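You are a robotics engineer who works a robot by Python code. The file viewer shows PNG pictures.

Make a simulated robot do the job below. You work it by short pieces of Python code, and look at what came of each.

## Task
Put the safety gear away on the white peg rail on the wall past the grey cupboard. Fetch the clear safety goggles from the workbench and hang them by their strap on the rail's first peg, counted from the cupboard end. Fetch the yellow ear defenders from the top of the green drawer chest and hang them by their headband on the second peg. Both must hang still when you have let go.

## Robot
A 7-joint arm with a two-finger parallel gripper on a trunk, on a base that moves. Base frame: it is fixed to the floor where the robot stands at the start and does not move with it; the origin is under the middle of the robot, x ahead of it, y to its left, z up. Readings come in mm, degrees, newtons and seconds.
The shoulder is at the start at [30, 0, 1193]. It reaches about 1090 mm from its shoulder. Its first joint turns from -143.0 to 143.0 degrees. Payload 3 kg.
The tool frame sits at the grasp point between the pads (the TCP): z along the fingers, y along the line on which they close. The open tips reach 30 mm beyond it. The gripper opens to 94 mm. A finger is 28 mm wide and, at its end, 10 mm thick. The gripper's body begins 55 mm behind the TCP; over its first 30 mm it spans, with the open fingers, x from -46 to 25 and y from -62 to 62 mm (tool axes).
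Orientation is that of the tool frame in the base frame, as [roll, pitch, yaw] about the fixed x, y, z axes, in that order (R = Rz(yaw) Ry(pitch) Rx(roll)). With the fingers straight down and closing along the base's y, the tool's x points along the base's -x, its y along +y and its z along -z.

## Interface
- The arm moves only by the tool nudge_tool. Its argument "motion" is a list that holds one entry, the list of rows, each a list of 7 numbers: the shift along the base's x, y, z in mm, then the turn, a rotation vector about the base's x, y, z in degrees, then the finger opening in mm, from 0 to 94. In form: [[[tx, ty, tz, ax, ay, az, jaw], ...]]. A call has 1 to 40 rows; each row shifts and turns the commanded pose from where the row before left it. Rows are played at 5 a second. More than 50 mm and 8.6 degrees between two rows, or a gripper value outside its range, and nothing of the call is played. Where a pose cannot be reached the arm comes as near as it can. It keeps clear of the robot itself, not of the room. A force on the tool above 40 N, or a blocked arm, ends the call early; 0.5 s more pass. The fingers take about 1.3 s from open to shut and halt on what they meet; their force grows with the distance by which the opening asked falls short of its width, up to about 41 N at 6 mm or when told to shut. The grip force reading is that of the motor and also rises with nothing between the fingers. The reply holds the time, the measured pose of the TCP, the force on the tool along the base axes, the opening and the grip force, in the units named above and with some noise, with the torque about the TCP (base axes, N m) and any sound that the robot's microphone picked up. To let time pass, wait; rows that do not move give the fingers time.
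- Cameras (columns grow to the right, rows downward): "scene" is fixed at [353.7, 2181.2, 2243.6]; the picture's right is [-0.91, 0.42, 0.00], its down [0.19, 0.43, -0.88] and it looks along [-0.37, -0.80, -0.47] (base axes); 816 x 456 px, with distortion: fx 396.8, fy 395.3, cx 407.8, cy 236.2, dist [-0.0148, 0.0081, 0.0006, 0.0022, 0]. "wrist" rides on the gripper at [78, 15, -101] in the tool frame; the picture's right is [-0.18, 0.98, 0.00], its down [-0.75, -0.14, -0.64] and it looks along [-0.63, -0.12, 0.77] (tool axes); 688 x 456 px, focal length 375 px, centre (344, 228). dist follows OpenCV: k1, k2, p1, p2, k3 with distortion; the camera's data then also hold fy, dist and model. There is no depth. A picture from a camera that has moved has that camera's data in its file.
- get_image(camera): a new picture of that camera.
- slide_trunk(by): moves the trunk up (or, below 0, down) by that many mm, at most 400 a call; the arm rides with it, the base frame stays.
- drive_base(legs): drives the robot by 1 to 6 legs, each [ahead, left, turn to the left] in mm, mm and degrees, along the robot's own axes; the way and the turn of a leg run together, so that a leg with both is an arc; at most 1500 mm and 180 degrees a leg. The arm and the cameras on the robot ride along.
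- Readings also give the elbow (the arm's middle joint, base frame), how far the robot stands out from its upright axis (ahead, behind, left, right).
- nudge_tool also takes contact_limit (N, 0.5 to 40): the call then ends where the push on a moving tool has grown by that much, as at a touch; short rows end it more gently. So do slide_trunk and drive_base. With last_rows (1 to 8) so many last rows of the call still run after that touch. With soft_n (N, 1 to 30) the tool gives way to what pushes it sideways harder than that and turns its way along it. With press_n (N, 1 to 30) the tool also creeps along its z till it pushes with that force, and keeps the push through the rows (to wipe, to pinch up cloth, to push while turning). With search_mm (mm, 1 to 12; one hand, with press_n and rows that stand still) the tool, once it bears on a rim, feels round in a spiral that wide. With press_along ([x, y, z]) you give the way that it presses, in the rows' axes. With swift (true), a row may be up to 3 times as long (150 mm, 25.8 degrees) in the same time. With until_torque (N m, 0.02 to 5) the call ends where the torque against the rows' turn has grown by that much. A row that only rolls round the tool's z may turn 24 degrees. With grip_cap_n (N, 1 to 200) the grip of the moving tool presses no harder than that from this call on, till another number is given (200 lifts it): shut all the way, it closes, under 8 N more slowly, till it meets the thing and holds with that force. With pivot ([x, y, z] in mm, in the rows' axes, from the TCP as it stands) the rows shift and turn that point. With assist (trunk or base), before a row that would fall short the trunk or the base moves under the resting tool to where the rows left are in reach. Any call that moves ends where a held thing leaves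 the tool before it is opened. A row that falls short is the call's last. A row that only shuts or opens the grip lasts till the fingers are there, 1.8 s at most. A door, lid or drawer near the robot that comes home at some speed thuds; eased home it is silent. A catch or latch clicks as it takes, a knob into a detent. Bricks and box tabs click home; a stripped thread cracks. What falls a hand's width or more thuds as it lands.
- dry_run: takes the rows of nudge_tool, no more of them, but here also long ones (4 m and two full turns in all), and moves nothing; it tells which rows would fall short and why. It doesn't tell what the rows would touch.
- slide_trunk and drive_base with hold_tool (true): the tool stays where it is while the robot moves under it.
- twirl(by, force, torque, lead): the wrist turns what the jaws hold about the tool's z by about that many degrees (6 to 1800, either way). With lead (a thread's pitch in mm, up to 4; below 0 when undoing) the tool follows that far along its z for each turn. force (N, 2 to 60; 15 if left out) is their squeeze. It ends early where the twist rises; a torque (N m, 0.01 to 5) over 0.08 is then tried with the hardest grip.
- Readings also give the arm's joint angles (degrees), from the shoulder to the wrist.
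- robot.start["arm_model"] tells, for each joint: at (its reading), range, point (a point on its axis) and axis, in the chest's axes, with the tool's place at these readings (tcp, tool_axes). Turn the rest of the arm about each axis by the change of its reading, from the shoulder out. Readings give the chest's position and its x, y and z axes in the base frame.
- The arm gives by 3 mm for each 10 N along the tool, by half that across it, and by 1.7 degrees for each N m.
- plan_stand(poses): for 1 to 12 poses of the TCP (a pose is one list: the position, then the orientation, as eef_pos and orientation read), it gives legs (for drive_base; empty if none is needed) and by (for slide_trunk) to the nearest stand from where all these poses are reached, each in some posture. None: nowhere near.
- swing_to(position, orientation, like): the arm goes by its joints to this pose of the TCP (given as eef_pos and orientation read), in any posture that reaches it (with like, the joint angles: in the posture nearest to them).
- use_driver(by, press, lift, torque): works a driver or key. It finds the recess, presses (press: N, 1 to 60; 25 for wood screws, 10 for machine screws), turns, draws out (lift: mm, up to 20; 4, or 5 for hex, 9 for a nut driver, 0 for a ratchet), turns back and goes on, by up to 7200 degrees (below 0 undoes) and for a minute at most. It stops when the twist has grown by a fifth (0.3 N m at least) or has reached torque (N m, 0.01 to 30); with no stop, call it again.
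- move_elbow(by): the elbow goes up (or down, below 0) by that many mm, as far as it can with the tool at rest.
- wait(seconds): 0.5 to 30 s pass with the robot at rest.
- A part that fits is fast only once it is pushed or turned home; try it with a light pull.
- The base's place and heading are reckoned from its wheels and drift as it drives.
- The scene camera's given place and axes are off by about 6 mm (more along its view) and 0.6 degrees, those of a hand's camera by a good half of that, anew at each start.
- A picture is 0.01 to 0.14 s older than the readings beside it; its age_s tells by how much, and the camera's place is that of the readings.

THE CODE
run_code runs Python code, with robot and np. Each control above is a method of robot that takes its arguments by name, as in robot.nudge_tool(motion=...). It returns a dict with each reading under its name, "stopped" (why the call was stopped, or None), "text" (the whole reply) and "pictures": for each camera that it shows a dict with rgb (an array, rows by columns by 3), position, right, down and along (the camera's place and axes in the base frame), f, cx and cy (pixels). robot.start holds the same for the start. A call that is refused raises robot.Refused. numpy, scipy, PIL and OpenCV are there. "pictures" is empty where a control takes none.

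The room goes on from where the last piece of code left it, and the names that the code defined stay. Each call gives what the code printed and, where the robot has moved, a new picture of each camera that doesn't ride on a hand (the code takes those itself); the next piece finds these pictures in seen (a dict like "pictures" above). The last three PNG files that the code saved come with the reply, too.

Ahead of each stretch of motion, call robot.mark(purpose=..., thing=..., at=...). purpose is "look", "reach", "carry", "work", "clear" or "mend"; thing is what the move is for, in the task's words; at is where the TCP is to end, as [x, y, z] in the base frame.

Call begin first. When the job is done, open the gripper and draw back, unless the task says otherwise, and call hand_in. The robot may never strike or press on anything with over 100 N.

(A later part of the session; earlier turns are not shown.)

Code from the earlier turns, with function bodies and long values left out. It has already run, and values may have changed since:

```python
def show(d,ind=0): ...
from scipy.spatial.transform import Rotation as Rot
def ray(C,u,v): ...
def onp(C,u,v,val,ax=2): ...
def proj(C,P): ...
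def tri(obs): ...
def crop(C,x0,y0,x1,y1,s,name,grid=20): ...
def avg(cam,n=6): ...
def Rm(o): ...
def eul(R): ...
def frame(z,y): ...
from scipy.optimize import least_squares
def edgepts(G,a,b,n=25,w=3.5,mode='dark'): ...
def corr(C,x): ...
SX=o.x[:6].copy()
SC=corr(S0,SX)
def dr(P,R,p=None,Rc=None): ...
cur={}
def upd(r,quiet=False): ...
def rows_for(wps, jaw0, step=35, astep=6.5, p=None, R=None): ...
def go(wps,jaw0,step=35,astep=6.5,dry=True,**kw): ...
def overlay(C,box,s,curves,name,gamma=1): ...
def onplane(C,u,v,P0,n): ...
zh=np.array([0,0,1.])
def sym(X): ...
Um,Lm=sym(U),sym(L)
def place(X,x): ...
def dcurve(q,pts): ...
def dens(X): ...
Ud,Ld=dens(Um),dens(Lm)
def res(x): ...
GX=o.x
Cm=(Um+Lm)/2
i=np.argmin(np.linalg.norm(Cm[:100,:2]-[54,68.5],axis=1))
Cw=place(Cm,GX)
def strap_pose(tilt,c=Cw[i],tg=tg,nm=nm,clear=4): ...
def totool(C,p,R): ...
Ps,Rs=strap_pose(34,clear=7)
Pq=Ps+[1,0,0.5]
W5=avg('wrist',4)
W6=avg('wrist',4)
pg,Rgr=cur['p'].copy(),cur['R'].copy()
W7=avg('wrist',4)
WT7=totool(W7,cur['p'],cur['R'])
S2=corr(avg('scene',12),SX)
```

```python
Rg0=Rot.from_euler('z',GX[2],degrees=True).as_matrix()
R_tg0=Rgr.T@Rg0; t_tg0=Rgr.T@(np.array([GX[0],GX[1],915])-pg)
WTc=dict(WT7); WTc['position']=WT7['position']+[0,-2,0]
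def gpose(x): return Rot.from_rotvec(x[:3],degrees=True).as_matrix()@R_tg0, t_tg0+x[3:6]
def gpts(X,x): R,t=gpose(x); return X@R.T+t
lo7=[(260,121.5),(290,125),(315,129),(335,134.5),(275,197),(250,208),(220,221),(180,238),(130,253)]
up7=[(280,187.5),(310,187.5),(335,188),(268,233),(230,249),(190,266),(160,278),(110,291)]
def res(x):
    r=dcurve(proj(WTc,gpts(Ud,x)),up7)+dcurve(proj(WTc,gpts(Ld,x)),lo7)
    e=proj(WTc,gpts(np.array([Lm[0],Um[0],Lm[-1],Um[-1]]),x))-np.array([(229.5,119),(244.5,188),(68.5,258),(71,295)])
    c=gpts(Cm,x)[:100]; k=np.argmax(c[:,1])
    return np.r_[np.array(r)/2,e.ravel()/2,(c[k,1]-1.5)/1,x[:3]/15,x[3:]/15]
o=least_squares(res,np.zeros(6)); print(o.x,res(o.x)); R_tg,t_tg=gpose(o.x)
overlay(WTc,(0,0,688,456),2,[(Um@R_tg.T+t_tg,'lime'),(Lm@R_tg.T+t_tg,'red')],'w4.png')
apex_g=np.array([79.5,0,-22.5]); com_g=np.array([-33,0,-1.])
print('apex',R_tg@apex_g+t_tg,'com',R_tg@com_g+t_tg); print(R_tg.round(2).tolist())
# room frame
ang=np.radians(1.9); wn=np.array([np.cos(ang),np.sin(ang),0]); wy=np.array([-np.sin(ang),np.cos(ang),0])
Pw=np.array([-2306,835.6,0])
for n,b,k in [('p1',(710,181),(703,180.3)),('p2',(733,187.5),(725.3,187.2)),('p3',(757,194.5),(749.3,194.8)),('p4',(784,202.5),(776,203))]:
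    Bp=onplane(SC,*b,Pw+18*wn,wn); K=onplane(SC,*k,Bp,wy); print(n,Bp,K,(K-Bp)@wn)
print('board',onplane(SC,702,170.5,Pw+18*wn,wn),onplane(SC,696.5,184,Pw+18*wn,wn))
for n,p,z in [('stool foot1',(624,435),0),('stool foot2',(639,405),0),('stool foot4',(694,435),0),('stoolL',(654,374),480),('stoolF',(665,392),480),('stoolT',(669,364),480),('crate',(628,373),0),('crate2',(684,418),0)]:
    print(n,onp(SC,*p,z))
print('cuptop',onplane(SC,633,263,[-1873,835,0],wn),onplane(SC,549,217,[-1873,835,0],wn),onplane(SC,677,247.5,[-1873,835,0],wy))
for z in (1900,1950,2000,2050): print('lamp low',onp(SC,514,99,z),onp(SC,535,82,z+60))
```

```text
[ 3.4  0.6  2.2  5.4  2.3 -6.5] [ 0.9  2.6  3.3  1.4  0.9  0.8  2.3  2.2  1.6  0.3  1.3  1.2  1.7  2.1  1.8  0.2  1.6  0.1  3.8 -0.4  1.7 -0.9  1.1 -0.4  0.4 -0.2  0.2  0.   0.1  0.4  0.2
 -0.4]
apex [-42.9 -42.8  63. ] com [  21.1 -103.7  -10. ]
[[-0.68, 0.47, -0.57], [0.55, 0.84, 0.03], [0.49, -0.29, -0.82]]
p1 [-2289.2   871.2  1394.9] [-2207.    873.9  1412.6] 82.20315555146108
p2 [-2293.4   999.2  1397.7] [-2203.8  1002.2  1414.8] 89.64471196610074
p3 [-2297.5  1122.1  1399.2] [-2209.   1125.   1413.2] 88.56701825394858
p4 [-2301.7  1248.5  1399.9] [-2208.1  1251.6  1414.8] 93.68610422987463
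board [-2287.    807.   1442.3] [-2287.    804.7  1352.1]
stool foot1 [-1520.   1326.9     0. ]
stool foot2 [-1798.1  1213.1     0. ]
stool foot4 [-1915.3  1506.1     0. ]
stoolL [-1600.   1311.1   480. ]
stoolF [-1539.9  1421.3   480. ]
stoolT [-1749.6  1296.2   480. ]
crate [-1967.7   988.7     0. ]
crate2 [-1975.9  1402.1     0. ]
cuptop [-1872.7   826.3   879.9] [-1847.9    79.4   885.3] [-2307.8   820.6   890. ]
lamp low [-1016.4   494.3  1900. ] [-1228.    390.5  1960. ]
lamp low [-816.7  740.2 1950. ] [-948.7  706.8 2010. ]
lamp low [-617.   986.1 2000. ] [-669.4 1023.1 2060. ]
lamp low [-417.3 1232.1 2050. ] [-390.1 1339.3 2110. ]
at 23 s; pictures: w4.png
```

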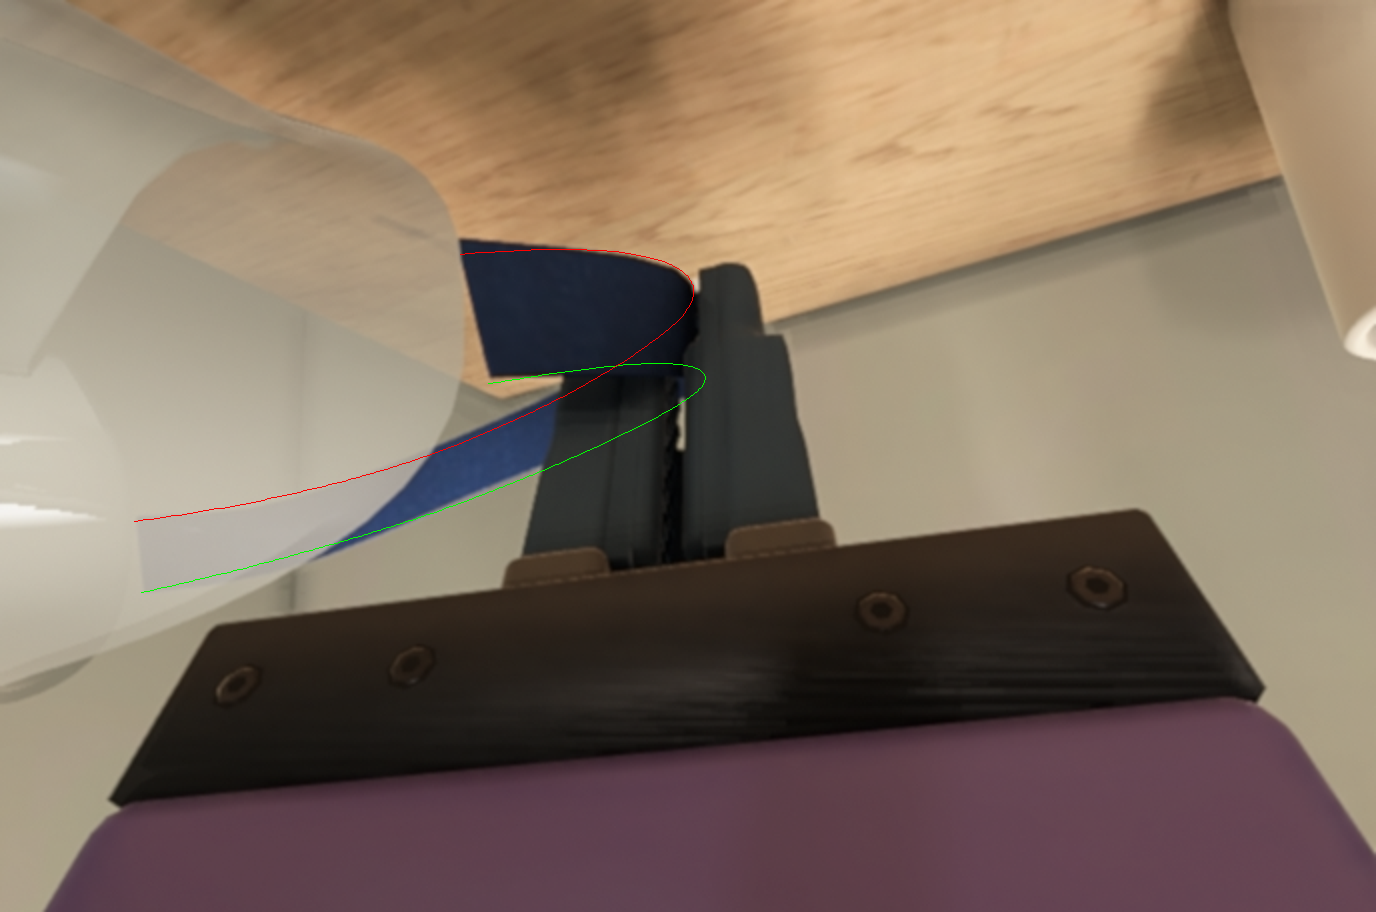

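```python
def hangR(fw,tilt=6):
    fw=np.array(fw,float); t=np.radians(tilt)
    u=np.cos(t)*zh-np.sin(t)*fw; zg=-np.cos(t)*fw-np.sin(t)*zh
    Rgw=np.stack([u,np.cross(zg,u),zg],1); return Rgw@R_tg.T
Rh=hangR([1,0,0]); print(Rh.round(2).tolist(),eul(Rh))
apex_t=R_tg@apex_g+t_tg; print('apex',Rh@apex_t,'com',Rh@(R_tg@com_g+t_tg),'cam',Rh@[78,15,-101],'tips',Rh@[14,0,30],Rh@[-14,0,30])
bx=np.array([89.6,2,0])
for tz in (0,-100,-180):
  for D in (700,780):
    P=np.array([D-30,0,1420.])-Rh@apex_t
    print(tz,D,P,dr(bx+P-[0,0,tz],Rh,cur['p'],cur['R'])[:150])
for el in (20,35,55):
    Rc=Rot.from_euler('y',-el,degrees=True).as_matrix()@cur['R']
    for P in ([450,80,1150],[500,80,1250],[560,80,1200]):
        print(el,P,dr(bx+P,Rc,cur['p'],cur['R'])[:100])
o_,r_=ray(SC,535,82)
for b,k,s in [((710,181),(703,180.3),(722,215)),((733,187.5),(725.3,187.2),(748,225)),((757,194.5),(749.3,194.8),(777,230)),((784,202.5),(776,203),(805,235))]:
    Bp=onplane(SC,*b,Pw+18*wn,wn); K=onplane(SC,*k,Bp,wy); Sh=onplane(SC,*s,Pw,wn); n=np.cross(K-Bp,Sh-Bp)
    print(onplane(SC,535,82,Bp,n))
```

```text
[[0.64, -0.09, 0.77], [0.47, 0.84, -0.29], [-0.61, 0.54, 0.57]] [43.2 37.9 36.3]
apex [ 24.9 -74.   39.4] com [ 15.3 -74.  -74.7] cam [-29.1  78.  -97.9] tips [31.9 -2.1  8.6] [ 14.1 -15.2  25.8]
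0 700 [ 645.1   74.  1380.6] would fall short: row 1 (row 1: joint 3, 5 at its end (1 is at the shoulder); short by 282.0 mm and 64.0 degrees; another posture of the arm reaches t
0 780 [ 725.1   74.  1380.6] would fall short: row 1 (row 1: joint 3, 5 at its end (1 is at the shoulder); short by 251.0 mm and 61.0 degrees; another posture of the arm reaches t
-100 700 [ 645.1   74.  1380.6] would fall short: row 1 (row 1: joint 5, 7 at its end (1 is at the shoulder); short by 200.0 mm and 38.0 degrees; another posture of the arm reaches t
-100 780 [ 725.1   74.  1380.6] would fall short: row 1 (row 1: joint 5, 7 at its end (1 is at the shoulder); short by 179.0 mm and 36.0 degrees; another posture of the arm reaches t
-180 700 [ 645.1   74.  1380.6] would fall short: row 1 (row 1: joint 5, 7 at its end (1 is at the shoulder); short by 116.0 mm and 19.0 degrees; another posture of the arm reaches t
-180 780 [ 725.1   74.  1380.6] would fall short: row 1 (row 1: joint 5, 7 at its end (1 is at the shoulder); short by 122.0 mm and 21.0 degrees; another posture of the arm reaches t
20 [450, 80, 1150] would fall short: row 1 (row 1: joint 4, 7 at its end (1 is at the shoulder); short by 84.0 mm and 4
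20 [500, 80, 1250] every row is in reach
20 [560, 80, 1200] every row is in reach
35 [450, 80, 1150] would fall short: row 1 (row 1: joint 4 at its end (1 is at the shoulder); short by 125.0 mm and 10.
35 [500, 80, 1250] would fall short: row 1 (row 1: joint 4, 7 at its end (1 is at the shoulder); short by 68.0 mm and 6
35 [560, 80, 1200] would fall short: row 1 (row 1: joint 4 at its end (1 is at the shoulder); short by 20.0 mm and 2.0 
55 [450, 80, 1150] would fall short: row 1 (row 1: joint 4, 5 at its end (1 is at the shoulder); short by 154.0 mm and 
55 [500, 80, 1250] would fall short: row 1 (row 1: joint 4, 7 at its end (1 is at the shoulder); short by 121.0 mm and 
55 [560, 80, 1200] would fall short: row 1 (row 1: joint 4, 5 at its end (1 is at the shoulder); short by 64.0 mm and 1
[-966.9  686.1 2006.7]
[-886.9  776.8 2021.1]
[-872.7  792.8 2023.6]
[-787.6  889.2 2038.8]
at 23 s; pictures: scene
```

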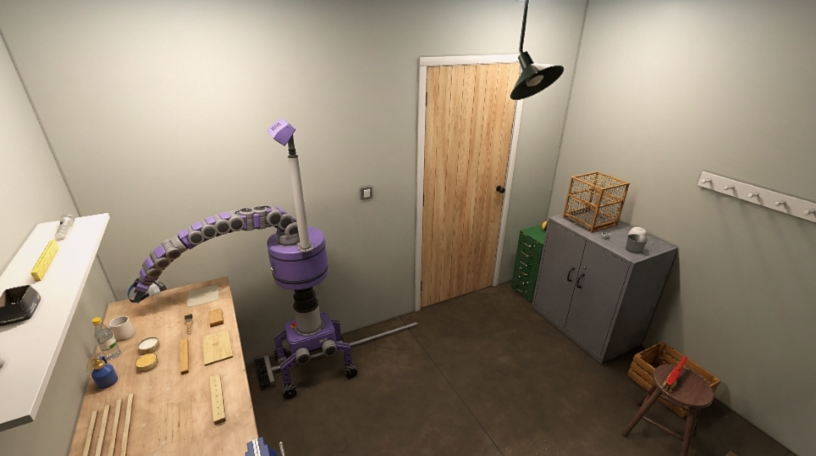

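```python
def rx(a): c,s=np.cos(a),np.sin(a); return np.array([[1,0,0],[0,c,-s],[0,s,c]])
def ry(a): c,s=np.cos(a),np.sin(a); return np.array([[c,0,s],[0,1,0],[-s,0,c]])
def rz(a): c,s=np.cos(a),np.sin(a); return np.array([[c,-s,0],[s,c,0],[0,0,1]])
def fk(q,L,full=False):
    q=np.radians(q); p=np.array([28.1,-3.6,-84.1]); R=rz(-q[0]); pts=[p.copy()]; grp=[]
    def adv(d):
        nonlocal p; p=p+R[:,2]*d; pts.append(p.copy())
    adv(L[0]); g=[]
    for k in range(3): g.append(p.copy()); R=R@ry(q[1]); adv(L[1] if k<2 else L[2])
    grp.append(np.mean(g,0)); g=[]
    for k in range(2): g.append(p.copy()); R=R@rx(q[2]); adv(L[3] if k<1 else L[4])
    grp.append(np.mean(g,0)); g=[]
    for k in range(4): g.append(p.copy()); R=R@ry(q[3]); adv(L[5] if k<3 else L[6])
    grp.append(np.mean(g,0)); g=[]
    R=R@rz(q[4])
    for k in range(3): g.append(p.copy()); R=R@ry(q[5]); adv(L[7] if k<2 else L[8])
    grp.append(np.mean(g,0))
    R=R@rz(q[6])
    return (p,R,np.array(pts),grp) if full else (p,R)
am=robot.start['arm_model']
data=[([-29.5,18.4,6.9,12.6,-8.1,24.5,78.5],[716.9,223.2,1100.4],[93.0,2.3,1176.0],[.0012,.0028,.002]),
([-25.8,23.5,11.7,6.0,-7.6,28.0,62.4],[797.2,106.0,1064.2],[93.4,1.8,1176.8],[.0013,.0031,.0014]),
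([-23.5,28.5,13.1,3.4,-1.4,26.0,61.5],[829.6,57.7,962.9],[92,1.4,1175.8],[.001,.0026,.0014]),
([-15.5,29.2,4.0,4.4,-16.6,14.7,28.9],[951.7,86.1,981.6],[93.2,-.1,1176.1],[.0012,.0035,.0015]),
([-9.0,34.2,-0.1,-1.2,-15.8,17.0,28.8],[965.8,81.7,921.4],[93,2.1,1175.6],[.0011,.0034,.0014]),
([-13.5,27.5,1.2,6.9,-21.0,13.3,36.6],[936.2,110.1,986.3],[93.3,2.3,1175.6],[.0013,.0037,.0015])]
def res(L):
    p,R,pts,grp=fk(am['at'],L,True); r=list(p-am['tcp'])
    for g,k in zip(grp,(1,2,3,5)): r+=list(.3*(g-am['point'][k]))
    for q,e,c,a in data:
        Rc=np.array([[1,-a[0],a[1]],[a[0],1,a[2]],[-a[1],-a[2],1]]); r+=list(Rc@fk(q,L)[0]+c-e)
    return np.r_[r,(np.array(L)-[140,70,70,70,70,70,120,70,200])*.01]
o=least_squares(res,[140,70,70,70,70,70,120,70,200]); LL=o.x; print(LL); print(o.fun)
p,R,pts,grp=fk(am['at'],LL,True); print(R.round(3).tolist(),am['tool_axes']); print(grp); print(pts)
```

```text
[ 93.3  63.3 122.6  -6.5  87.8  71.5 121.1  76.2 185.8]
[  2.5   6.3  -2.1  -4.1  -5.5 -18.2  -3.4  -1.7  -4.6 -19.1 -20.8   1.7  -3.5  -4.3  17.9   1.5   1.4   2.    1.2   2.2   0.5  -1.1   1.5  -1.7  -2.1  -3.
  -2.3   0.5  -3.8   3.3   0.5  -2.4   1.3  -0.5  -0.1   0.5  -0.8   0.2   0.    0.    0.1  -0.1]
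[[-1.0, 0.0, 0.001], [0.0, 1.0, 0.002], [-0.001, 0.002, -1.0]] [[-1.0, 0.0, -0.0023], [0.0, 1.0, 0.0051], [0.0023, 0.0051, -1.0]]
[array([38.1,  9.8, 70. ]), array([ 90.8,  81.2, 227.6]), array([197.8, 183.4, 319.1]), array([329.7, 355.8, 156.3])]
[[  28.1   -3.6  -84.1]
 [  28.1   -3.6    9.2]
 [  35.7    6.6   71.3]
 [  50.5   26.5  129.5]
 [  92.1   82.5  230.3]
 [  89.5   79.9  225. ]
 [ 129.8  111.4  296.3]
 [ 174.5  154.8  331.5]
 [ 222.4  207.6  336.9]
 [ 264.4  259.6  311.7]
 [ 312.   329.7  225. ]
 [ 333.1  360.8  158.8]
 [ 344.   377.    85.1]
 [ 344.2  377.4 -100.6]]
at 23 s; pictures: none, as the robot has not moved
```

```python
def res(L):
    p,R,pts,grp=fk(am['at'],L,True); r=list(p-am['tcp'])
    for j,k in zip((3,5,9,12),(1,2,3,5)): r+=list(pts[j]-am['point'][k])
    for q,e,c,a in data:
        Rc=np.array([[1,-a[0],a[1]],[a[0],1,a[2]],[-a[1],-a[2],1]]); r+=list(Rc@fk(q,L)[0]+c-e)
    return np.r_[r,(np.array(L)-[100,65,65,65,65,70,120,70,195])*.01]
o=least_squares(res,[100,65,65,65,65,70,120,70,195]); LL=o.x; print(LL); print(o.fun)
rng=np.array(am['range']); lo,hi=rng[:,0],rng[:,1]
def ik(P,R,q0,wq=0.03,margin=2,wc=0.0):
    sc=np.array([1,3,2,4,1,3,1.])
    def f(q):
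        p,Q=fk(q,LL); return np.r_[p-P,Rot.from_matrix(Q@R.T).as_rotvec(degrees=True)*4,(q-q0)*sc*wq,wc*((q-(lo+hi)/2)/(hi-lo)*2)**3]
    o=least_squares(f,np.clip(q0,lo+margin+.01,hi-margin-.01),bounds=(lo+margin,hi-margin)); return o.x,np.linalg.norm(o.fun[:6])
qn=np.array(cur['r']['joint angles'])
for cz in (1176,1076,996):
  for D in (700,780,860):
    P=np.array([D-30,0,1420.])-Rh@apex_t-[3,0,cz]
    q,e=ik(P,Rh,np.array([0,5,0,20,0,-20,30.]),wq=.005,wc=1); print(cz,D,q,round(e,1))
```

```text
[ 82.2  69.5  78.4  57.7  72.1  66.6 133.2  67.4 194.8]
[-0.   1.1 -0.7  0.9  1.3 -0.5  0.3  2.  -1.  -0.7  0.3  1.1  0.2  1.5 -0.9 -1.  -1.2  3.1  0.2  0.2  1.5 -0.4  0.  -1.2 -1.4 -3.4 -3.4  1.5 -3.5  1.4  0.6
 -2.5  0.6 -0.2  0.   0.1 -0.1  0.1 -0.   0.1 -0.  -0. ]
1176 700 [-15.1  12.7 -22.   30.3  70.5 -30.2  43.5] 0.0
1176 780 [ -5.9  15.2 -19.   25.2  58.9 -29.9  32.3] 0.0
1176 860 [ -4.5  18.9 -11.5  19.7  43.4 -28.7  20.2] 0.0
1076 700 [-13.9   8.6 -19.4  29.6  61.6 -27.1  34.7] 0.0
1076 780 [ -6.9  11.9 -15.4  24.5  52.4 -26.7  25.1] 0.0
1076 860 [-11.2  16.2  -4.3  19.1  35.2 -25.8  13.2] 0.0
996 700 [-12.3   6.3 -16.2  27.9  54.9 -24.5  25.6] 0.0
996 780 [ -9.1  10.2 -10.3  23.1  45.4 -24.3  16.3] 0.0
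996 860 [-16.   14.9   0.4  17.1  31.  -22.5   5.3] 0.0
at 23 s; pictures: none, as the robot has not moved
```

```python
def chest():
    r=cur['r']; return np.array(r['chest position'],float),np.array(r['chest axes'],float).T
def ikw(P,R,q0,**k):
    c,Rc=chest(); return ik(Rc.T@(np.array(P)-c),Rc.T@R,np.array(q0,float),**k)
def fkw(q):
    c,Rc=chest(); p,R,pts,_=fk(q,LL,True); return c+Rc@p,Rc@R,pts@Rc.T+c
def camat(P,R):
    D=dict(WTc); D['position']=P+R@WTc['position']
    for k in('right','down','along'): D[k]=R@WTc[k]
    return D
for dn,Pc in ((25,[560,70,1300]),(35,[540,70,1280]),(45,[540,70,1300])):
    Rc_=ry(np.radians(dn))@Rh
    q,e=ikw(bx+Pc,Rc_,[-10,5,-10,30,40,-15,30],wq=.01,wc=2); print(dn,q,round(e,1),fkw(q)[2][:,0].min(),fkw(q)[2][:,2].max())
    print(proj(camat(np.array(Pc),Rc_),[[800,0,1396],[714,0,1413],[800,-125,1396],[714,-125,1413],[714,-250,1413],[800,65,1352]]).round().tolist())
```

```text
25 [-29.7  10.6 -34.   35.   92.1 -16.1  43.8] 28.0 121.09351 1436.3617330066113
[[381.0, 64.0], [390.0, 143.0], [293.0, 125.0], [293.0, 194.0], [228.0, 228.0], [414.0, -24.0]]
35 [-32.3   8.8 -34.   35.   95.5 -11.2  32.4] 40.4 121.09351 1446.866726059402
[[419.0, 109.0], [421.0, 177.0], [332.0, 157.0], [325.0, 218.0], [258.0, 247.0], [455.0, 36.0]]
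45 [-30.1   4.7 -31.4  35.   82.1  -6.5  27.5] 27.0 121.09351 1481.8315423113395
[[429.0, 137.0], [424.0, 201.0], [341.0, 181.0], [325.0, 238.0], [257.0, 264.0], [469.0, 66.0]]
at 23 s; pictures: none, as the robot has not moved
```

```python
for dn,Pc in ((25,[640,70,1300]),(30,[620,70,1330]),(35,[620,70,1300]),(40,[590,70,1330])):
    Rc_=ry(np.radians(dn))@Rh
    q,e=ikw(bx+Pc,Rc_,[-10,5,-10,30,40,-15,30],wq=.01,wc=2); print(dn,q,round(e,1),fkw(q)[2][:,0].min(),fkw(q)[2][:,2].max())
    print(proj(camat(np.array(Pc),Rc_),[[830,0,1396],[744,0,1413],[830,-125,1396],[744,-125,1413],[744,-250,1413],[830,65,1352]]).round().tolist())
Rcar=ry(np.radians(30))@Rh; Pcar=bx+[620,70,1330]
qc,e=ikw(Pcar,Rcar,[-10,5,-10,30,40,-15,30],wq=.01,wc=2)
for s in np.linspace(0,1,9):
    q=qn+(qc-qn)*s; p,R,pts=fkw(q); print(round(s,2),p,R[:,2].round(2).tolist(),'arm y',pts[:,1].min().round(),pts[:,1].max().round(),'gog',(p+R@(R_tg@[0,-80,0]+t_tg)))
```

```text
25 [-20.5  10.8 -19.2  33.1  62.6 -23.2  40.1] 0.0 121.09351 1483.0756304252177
[[379.0, 101.0], [388.0, 191.0], [286.0, 159.0], [285.0, 235.0], [218.0, 264.0], [415.0, 14.0]]
30 [-23.    7.7 -17.5  34.   59.4 -20.5  34.8] 0.0 121.09351 1512.3969159757517
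[[371.0, 82.0], [373.0, 166.0], [280.0, 143.0], [272.0, 216.0], [206.0, 248.0], [405.0, -13.0]]
35 [-23.1   8.1 -16.9  34.1  58.4 -19.5  34.1] 0.0 121.09351 1510.9705378125159
[[402.0, 125.0], [403.0, 205.0], [310.0, 175.0], [300.0, 244.0], [232.0, 271.0], [441.0, 45.0]]
40 [-26.    4.9 -15.   34.8  58.3 -16.8  25.7] 0.0 121.09351 1540.5526897741534
[[399.0, 103.0], [394.0, 172.0], [310.0, 156.0], [294.0, 218.0], [228.0, 249.0], [436.0, 18.0]]
0.0 [936.8 107.6 986.9] [0.55, -0.12, -0.83] arm y -1.0 133.0 gog [950.2 -51.8 984.8]
0.12 [ 914.8  206.1 1012.7] [0.6, 0.08, -0.8] arm y -1.0 206.0 gog [943.4  51.7 982.4]
0.25 [ 884.   276.6 1044.8] [0.64, 0.22, -0.73] arm y -1.0 277.0 gog [920.4 129.7 993.1]
0.38 [ 852.5  315.4 1078.4] [0.7, 0.29, -0.65] arm y -1.0 315.0 gog [ 890.5  174.7 1012.5]
0.5 [ 825.4  321.5 1112.1] [0.77, 0.29, -0.56] arm y -1.0 321.0 gog [ 860.4  183.4 1039.3]
0.62 [ 803.5  295.7 1148.8] [0.86, 0.21, -0.46] arm y -1.0 296.0 gog [ 832.1  156.3 1075.7]
0.75 [ 782.8  240.8 1194. ] [0.95, 0.08, -0.32] arm y -1.0 241.0 gog [ 802.1   97.  1126.8]
0.88 [ 755.1  163.  1253.6] [0.99, -0.1, -0.13] arm y -1.0 204.0 gog [ 761.4   13.4 1197.3]
1.0 [ 709.6   72.  1330. ] [0.95, -0.29, 0.11] arm y -1.0 197.0 gog [ 698.   -82.  1288.2]
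at 23 s; pictures: none, as the robot has not moved
```

```python
def jpath(q0,q1,line,n=14,wp=.25):
    sc=np.array([1,3,2,4,1,3,1.])
    Q0=np.linspace(q0,q1,n+1)
    def f(x):
        Q=np.r_[[q0],x.reshape(-1,7),[q1]]
        F=[fkw(q) for q in Q]
        r=[(np.diff(Q,axis=0)*sc).ravel(),(np.diff(Q,2,axis=0)*sc*2).ravel()]
        r.append((np.array([F[k][0]-line(k/n) for k in range(1,n)])*wp).ravel())
        r.append(np.array([Rot.from_matrix(F[k+1][1]@F[k][1].T).as_rotvec(degrees=True) for k in range(n)]).ravel()*1.5)
        return np.concatenate(r)
    o=least_squares(f,np.clip(Q0[1:-1],lo+1.6,hi-1.6).ravel(),bounds=(np.tile(lo+1.5,n-1),np.tile(hi-1.5,n-1)),max_nfev=25)
    return np.r_[[q0],o.x.reshape(-1,7),[q1]]
Rcar=ry(np.radians(28))@Rh; Pcar=bx+[630,70,1320]
qc,e=ikw(Pcar,Rcar,[-10,5,-10,30,40,-15,30],wq=.01,wc=2); print(qc,e)
pa=cur['p'].copy()
Q=jpath(qn,qc,lambda s: pa+(Pcar-pa)*s+np.array([-30,30,0])*np.sin(np.pi*s))
wps=[]
for q in Q[1:]:
    p,R,pts=fkw(q); wps.append((p,R,0)); print(q,p,R[:,2].round(2).tolist(),pts[:,1].min().round(),pts[:,1].max().round())
rows=rows_for(wps,0,step=30,astep=5); print(len(rows))
Ph=bx+np.array([830-30,0,1420.])-Rh@apex_t
ext=list(Ph-wps[-1][0])+list(Rot.from_matrix(Rh@wps[-1][1].T).as_rotvec(degrees=True))+[0]
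print(robot.dry_run(motion=[rows+[[float(v) for v in ext]]])['text'])
```

```text
[-21.8   8.9 -18.2  33.5  60.4 -21.5  36.9] 0.020565435243312863
[-10.5  25.   -0.4  10.1 -16.5  11.   36.2] [ 920.3  114.4 1009.2] [0.56, -0.05, -0.83] -1.0 124.0
[ -7.9  22.5  -2.1  13.2 -11.7   8.6  35.7] [ 900.1  118.4 1033.2] [0.57, 0.01, -0.82] -1.0 118.0
[-5.9 20.1 -3.9 16.1 -6.5  6.1 35.2] [ 878.4  121.4 1057.5] [0.6, 0.04, -0.8] -1.0 121.0
[-4.8 17.9 -5.7 18.8 -1.   3.5 34.6] [ 857.   123.6 1081.8] [0.64, 0.06, -0.76] -1.0 124.0
[-4.5 15.9 -7.4 21.3  4.9  0.9 34.1] [ 837.   124.6 1105.6] [0.69, 0.07, -0.72] -1.0 125.0
[-5.  14.1 -9.1 23.6 11.  -1.7 33.8] [ 819.   124.2 1129.2] [0.75, 0.05, -0.66] -1.0 124.0
[ -6.3  12.5 -10.6  25.7  17.2  -4.3  33.5] [ 802.9  122.3 1152.7] [0.8, 0.03, -0.59] -1.0 122.0
[ -8.3  11.2 -12.1  27.5  23.5  -6.9  33.5] [ 788.7  118.8 1176.2] [0.86, -0.01, -0.51] -1.0 131.0
[-10.6  10.2 -13.4  29.   29.9  -9.4  33.7] [ 776.1  113.7 1199.9] [0.91, -0.05, -0.42] -1.0 146.0
[-13.    9.5 -14.6  30.3  36.1 -11.9  34. ] [ 764.9  107.1 1223.7] [0.94, -0.1, -0.32] -1.0 159.0
[-15.5   9.  -15.7  31.4  42.3 -14.3  34.5] [ 754.6   99.3 1247.7] [0.97, -0.15, -0.21] -1.0 171.0
[-17.7   8.8 -16.6  32.3  48.4 -16.7  35.2] [ 744.4   90.7 1271.7] [0.98, -0.19, -0.09] -1.0 182.0
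[-19.8   8.8 -17.4  32.9  54.4 -19.1  36. ] [ 733.2   81.5 1295.7] [0.97, -0.24, 0.03] -1.0 192.0
[-21.8   8.9 -18.2  33.5  60.4 -21.5  36.9] [ 719.6   72.  1320. ] [0.95, -0.29, 0.15] -1.0 201.0
19
every row is in reach
at 23 s; pictures: scene
```

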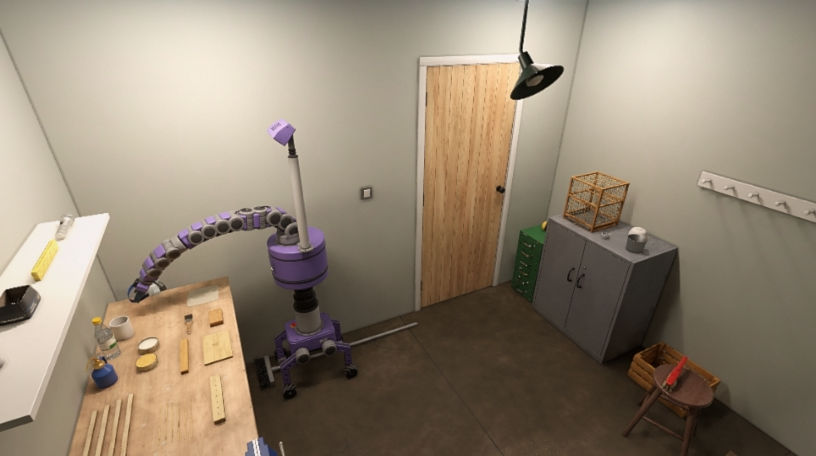

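```python
robot.mark(purpose='carry',thing='clear safety goggles to the first peg',at=[-2240,800,1380])
upd(robot.nudge_tool(motion=[rows]))
W8=avg('wrist',3); crop(W8,0,0,688,456,2,'w4.png',40)
if cur['r']['stopped'] is None and cur['r']['gripper_width']>5:
    upd(robot.drive_base(legs=[[-580,-7,0]]))
    S3=corr(avg('scene',16),SX); C=dict(S3); C['rgb']=(255*(S3['rgb']/255.)**0.6).astype(np.uint8)
    crop(C,245,280,445,400,8,'a.png',10)
```

```text
clock: 27.0 | eef_pos: [720.5, 71.6, 1318.9] | orientation: [74.1, 57.9, 59.5] | ft_force: [0.3, 0.3, -0.9] | torque: [0.06, -0.01, -0.01] | gripper_width: 7.7 | grip_force: 27.5 | joint angles: [-17.8, 8.9, -29.1, 33.3, 68.2, -16.9, 45.9] | elbow: [333.5, 229.9, 1415.3] | joints allow a turn about the tool's z of: [200.0, -220.0] | trunk travel left (down, up): [-185.0, 205.0] | robot x, y, heading: [89.6, 2.0, -0.1] | stands out: [665.0, 276.0, 308.0, 236.0] | chest position: [92.1, 2.5, 1176.9] | chest axes: [[1.0, 0.0013, -0.0018], [-0.0013, 1.0, -0.0019], [0.0018, 0.0019, 1.0]] | stops so far: 1, the hardest at 48 N
clock: 30.5 | eef_pos: [139.5, 60.8, 1320.5] | orientation: [74.1, 57.6, 58.5] | ft_force: [0.0, 0.3, -1.2] | torque: [0.09, -0.03, -0.01] | gripper_width: 7.7 | grip_force: 27.7 | joint angles: [-17.7, 8.9, -29.1, 33.2, 68.3, -16.9, 45.7] | elbow: [-244.7, 224.3, 1417.6] | trunk travel left (down, up): [-184.0, 206.0] | robot x, y, heading: [-490.8, 0.1, -0.8] | stands out: [665.0, 284.0, 308.0, 238.0] | chest position: [-489.7, 1.1, 1175.7] | chest axes: [[0.9999, -0.0152, -0.0016], [0.0152, 0.9999, -0.0018], [0.0016, 0.0017, 1.0]] | stops so far: 1, the hardest at 48 N
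at 30 s; pictures: scene, w4.png, a.png
```

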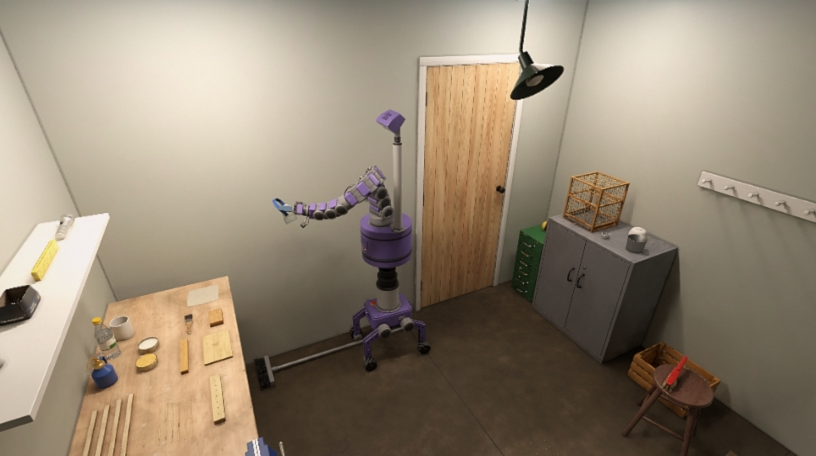

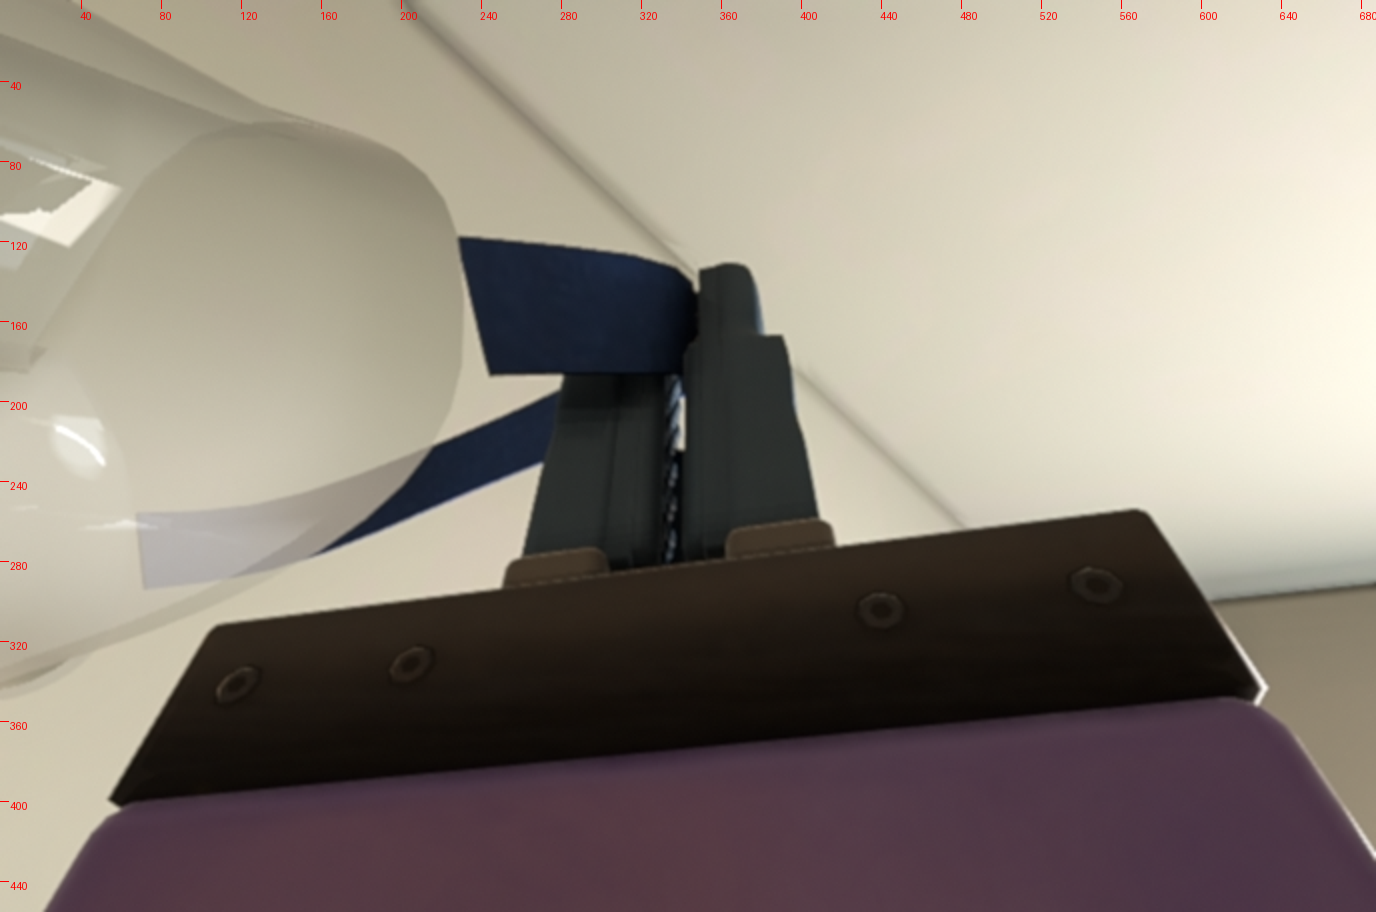

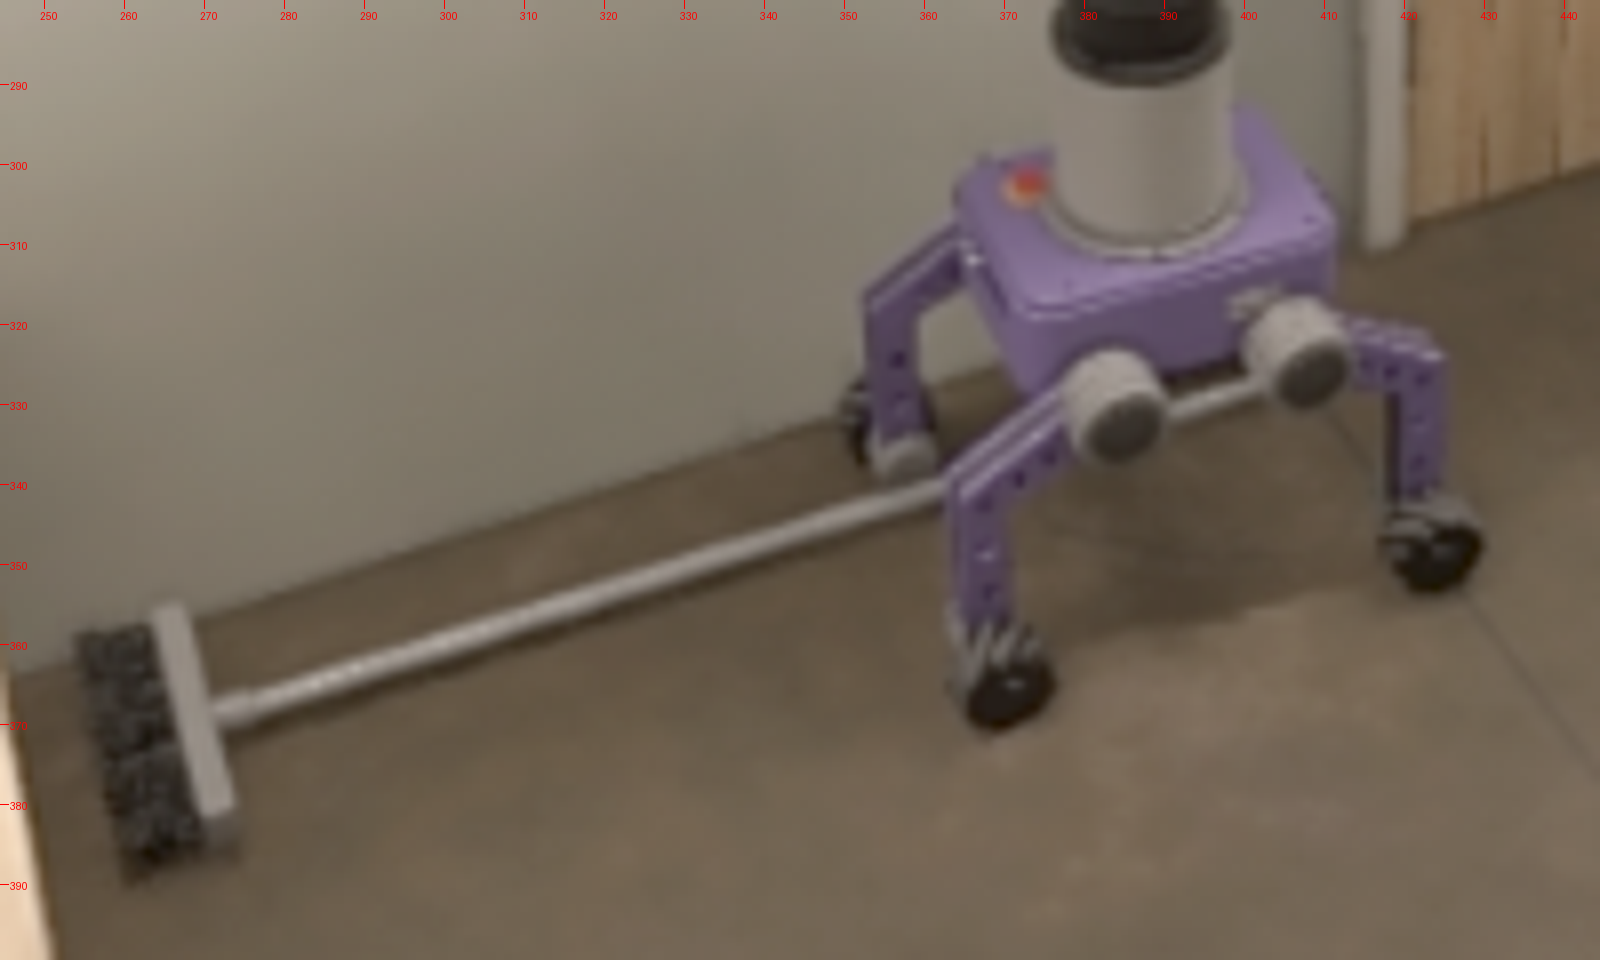

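```python
a=onp(SC,369.8,365.6,48.5);b=onp(SC,423.8,348.3,48.5);print(a,b,(a+b)/2-[0,197,0],np.degrees(np.arctan2(a[1]-b[1],a[0]-b[0])))
print(onp(SC,302.4,388.3,48.5),onp(SC,362.4,368.3,48.5))
print('hub',onp(SC,357.8,336.8,48.5),'handle',onp(SC,358,341.5,18))
```

```text
[-269.   193.8   48.5] [-703.3  199.2   48.5] [-486.2   -0.5   48.5] -0.703564361461246
[217.8 197.6  48.5] [-211.8  196.1   48.5]
hub [-284.5 -126.4   48.5] handle [-278.  -107.2   18. ]
at 30 s; pictures: none, as the robot has not moved
```

```python
def leg(a,b):
    th=np.radians(b[2]-a[2]); d=rz(-np.radians(a[2]))[:2,:2]@(np.array(b[:2])-a[:2])
    if abs(th)>1e-4:
        V=np.array([[np.sin(th),-(1-np.cos(th))],[1-np.cos(th),np.sin(th)]])/th; d=np.linalg.solve(V,d)
    return [round(float(d[0]),1),round(float(d[1]),1),round(float(b[2]-a[2]),1)]
def legs(ps): return [leg(np.array(ps[k],float),np.array(ps[k+1],float)) for k in range(len(ps)-1)]
b0=cur['r']['robot x, y, heading']
lg=legs([b0,[-1135,-14,-0.8],[-1190,250,-0.8],[-1270,540,60]]); print(lg)
upd(robot.drive_base(legs=lg))
S3=corr(avg('scene',12),SX); C=dict(S3); C['rgb']=(255*(S3['rgb']/255.)**0.6).astype(np.uint8)
crop(C,380,270,600,420,7,'a.png',10)
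```

```text
[[-643.9, -23.1, 0.0], [-58.7, 263.2, 0.0], [77.3, 305.8, 60.8]]
clock: 38.6 | eef_pos: [-1010.6, 1118.5, 1319.8] | orientation: [74.2, 57.7, 118.4] | ft_force: [-0.1, 0.3, -0.5] | torque: [0.06, 0.02, 0.02] | gripper_width: 7.7 | grip_force: 27.2 | joint angles: [-17.6, 8.9, -29.1, 33.3, 67.8, -17.0, 46.3] | elbow: [-1344.9, 865.3, 1415.8] | trunk travel left (down, up): [-184.0, 206.0] | robot x, y, heading: [-1277.9, 544.5, 58.7] | stands out: [665.0, 297.0, 307.0, 259.0] | chest position: [-1277.0, 544.9, 1176.3] | chest axes: [[0.516, 0.8566, -0.0018], [-0.8566, 0.516, -0.0024], [-0.0011, 0.0028, 1.0]] | stops so far: 1, the hardest at 48 N
at 39 s; pictures: scene, a.png
```

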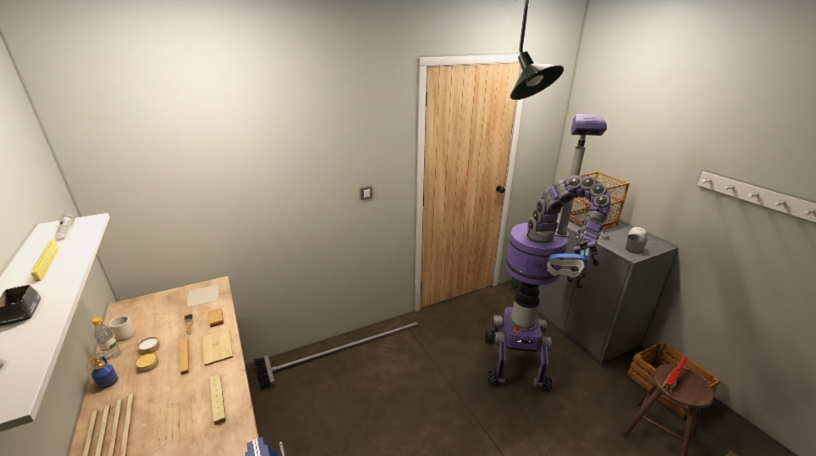

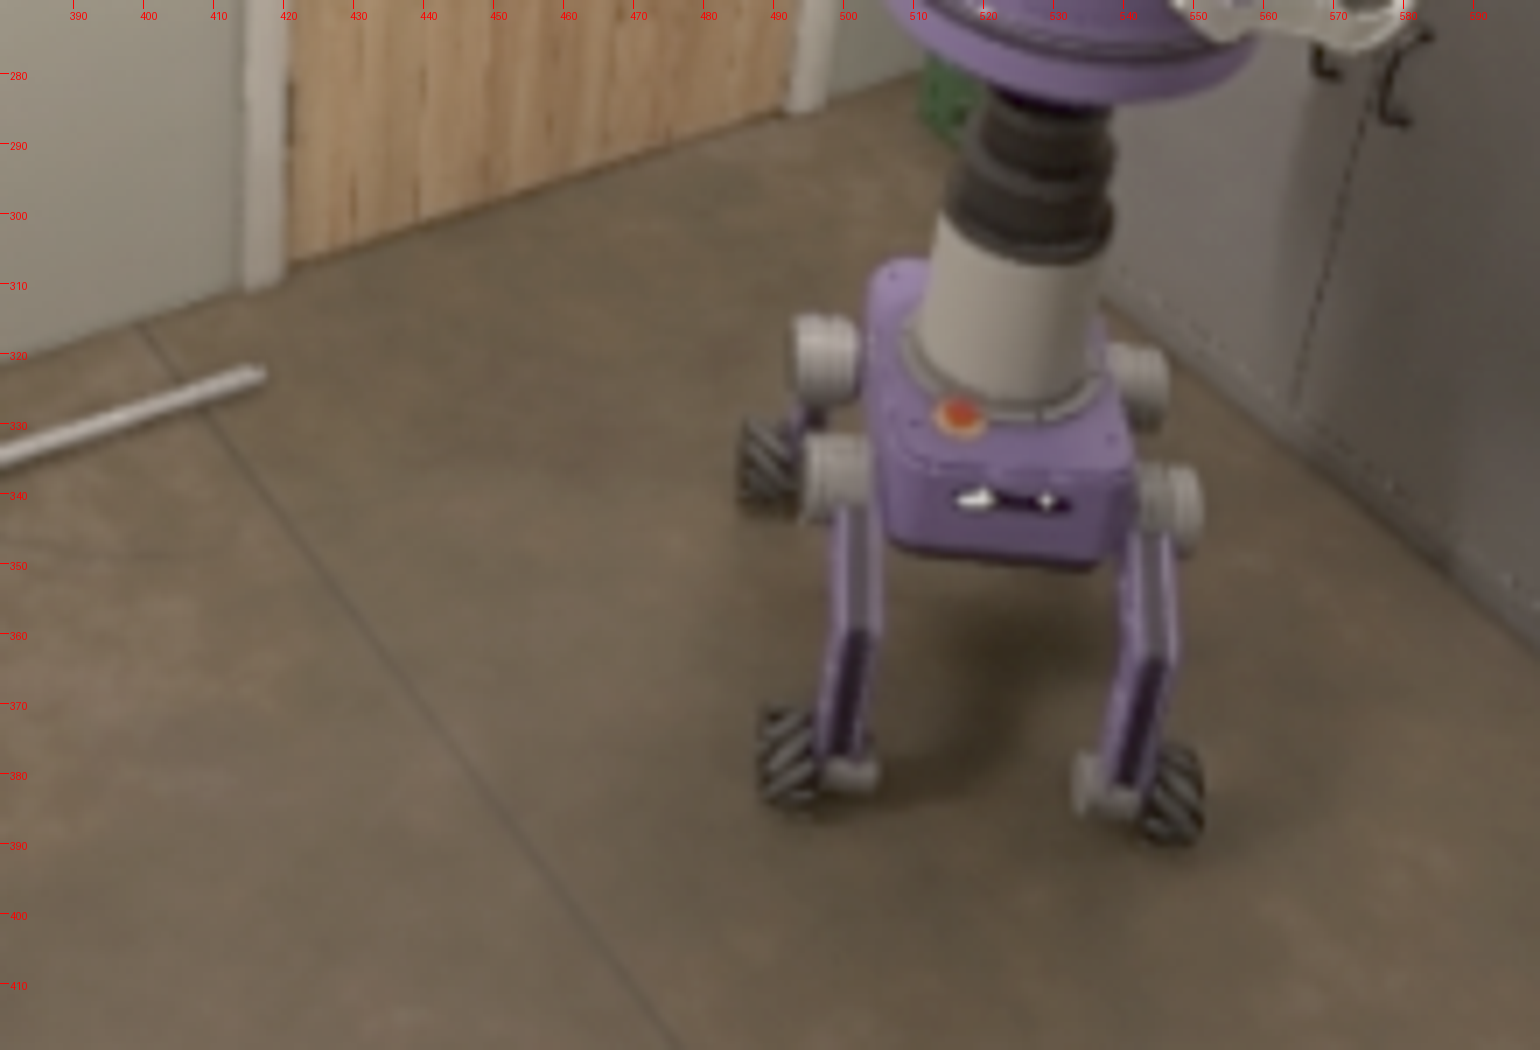

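```python
a=onp(SC,492,377.5,48.5);b=onp(SC,547,383,48.5);c=onp(SC,488.5,336.3,48.5);print(a,b,c,(b+c)/2,np.degrees(np.arctan2(a[1]-c[1],a[0]-c[0])))
b0=cur['r']['robot x, y, heading']
lg=legs([b0,[-1340,770,125],[-1455,865,182]]); print(lg)
upd(robot.drive_base(legs=lg))
S4=corr(avg('scene',12),SX); crop(S4,640,140,816,270,8,'a.png',10)
W9=avg('wrist',4); P9,R9=cur['p'].copy(),cur['R'].copy(); crop(W9,0,0,688,456,2,'w4.png',20)
C=dict(S4); C['rgb']=(255*(S4['rgb']/255.)**0.6).astype(np.uint8)
crop(C,500,320,700,456,7,'b.png',10)
```

```text
[-1011.4   648.4    48.5] [-1329.4   845.4    48.5] [-1229.5   292.2    48.5] [-1279.4   568.8    48.5] 58.528814259546614
[[240.6, 58.0, 66.3], [151.5, -35.1, 57.0]]
clock: 44.5 | eef_pos: [-2076.4, 743.8, 1319.5] | orientation: [74.0, 57.7, -116.9] | ft_force: [0.1, -0.1, -1.4] | torque: [-0.07, 0.02, 0.01] | gripper_width: 7.7 | grip_force: 27.5 | joint angles: [-17.8, 8.9, -29.1, 33.2, 68.3, -16.9, 45.8] | elbow: [-1679.3, 613.1, 1416.0] | trunk travel left (down, up): [-184.0, 206.0] | robot x, y, heading: [-1450.5, 856.7, -176.3] | stands out: [665.0, 293.0, 308.0, 268.0] | chest position: [-1454.3, 854.5, 1176.3] | chest axes: [[-0.9978, -0.066, -0.0017], [0.066, -0.9978, -0.0018], [-0.0016, -0.0019, 1.0]] | stops so far: 1, the hardest at 48 N
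at 45 s; pictures: scene, a.png, w4.png, b.png
```

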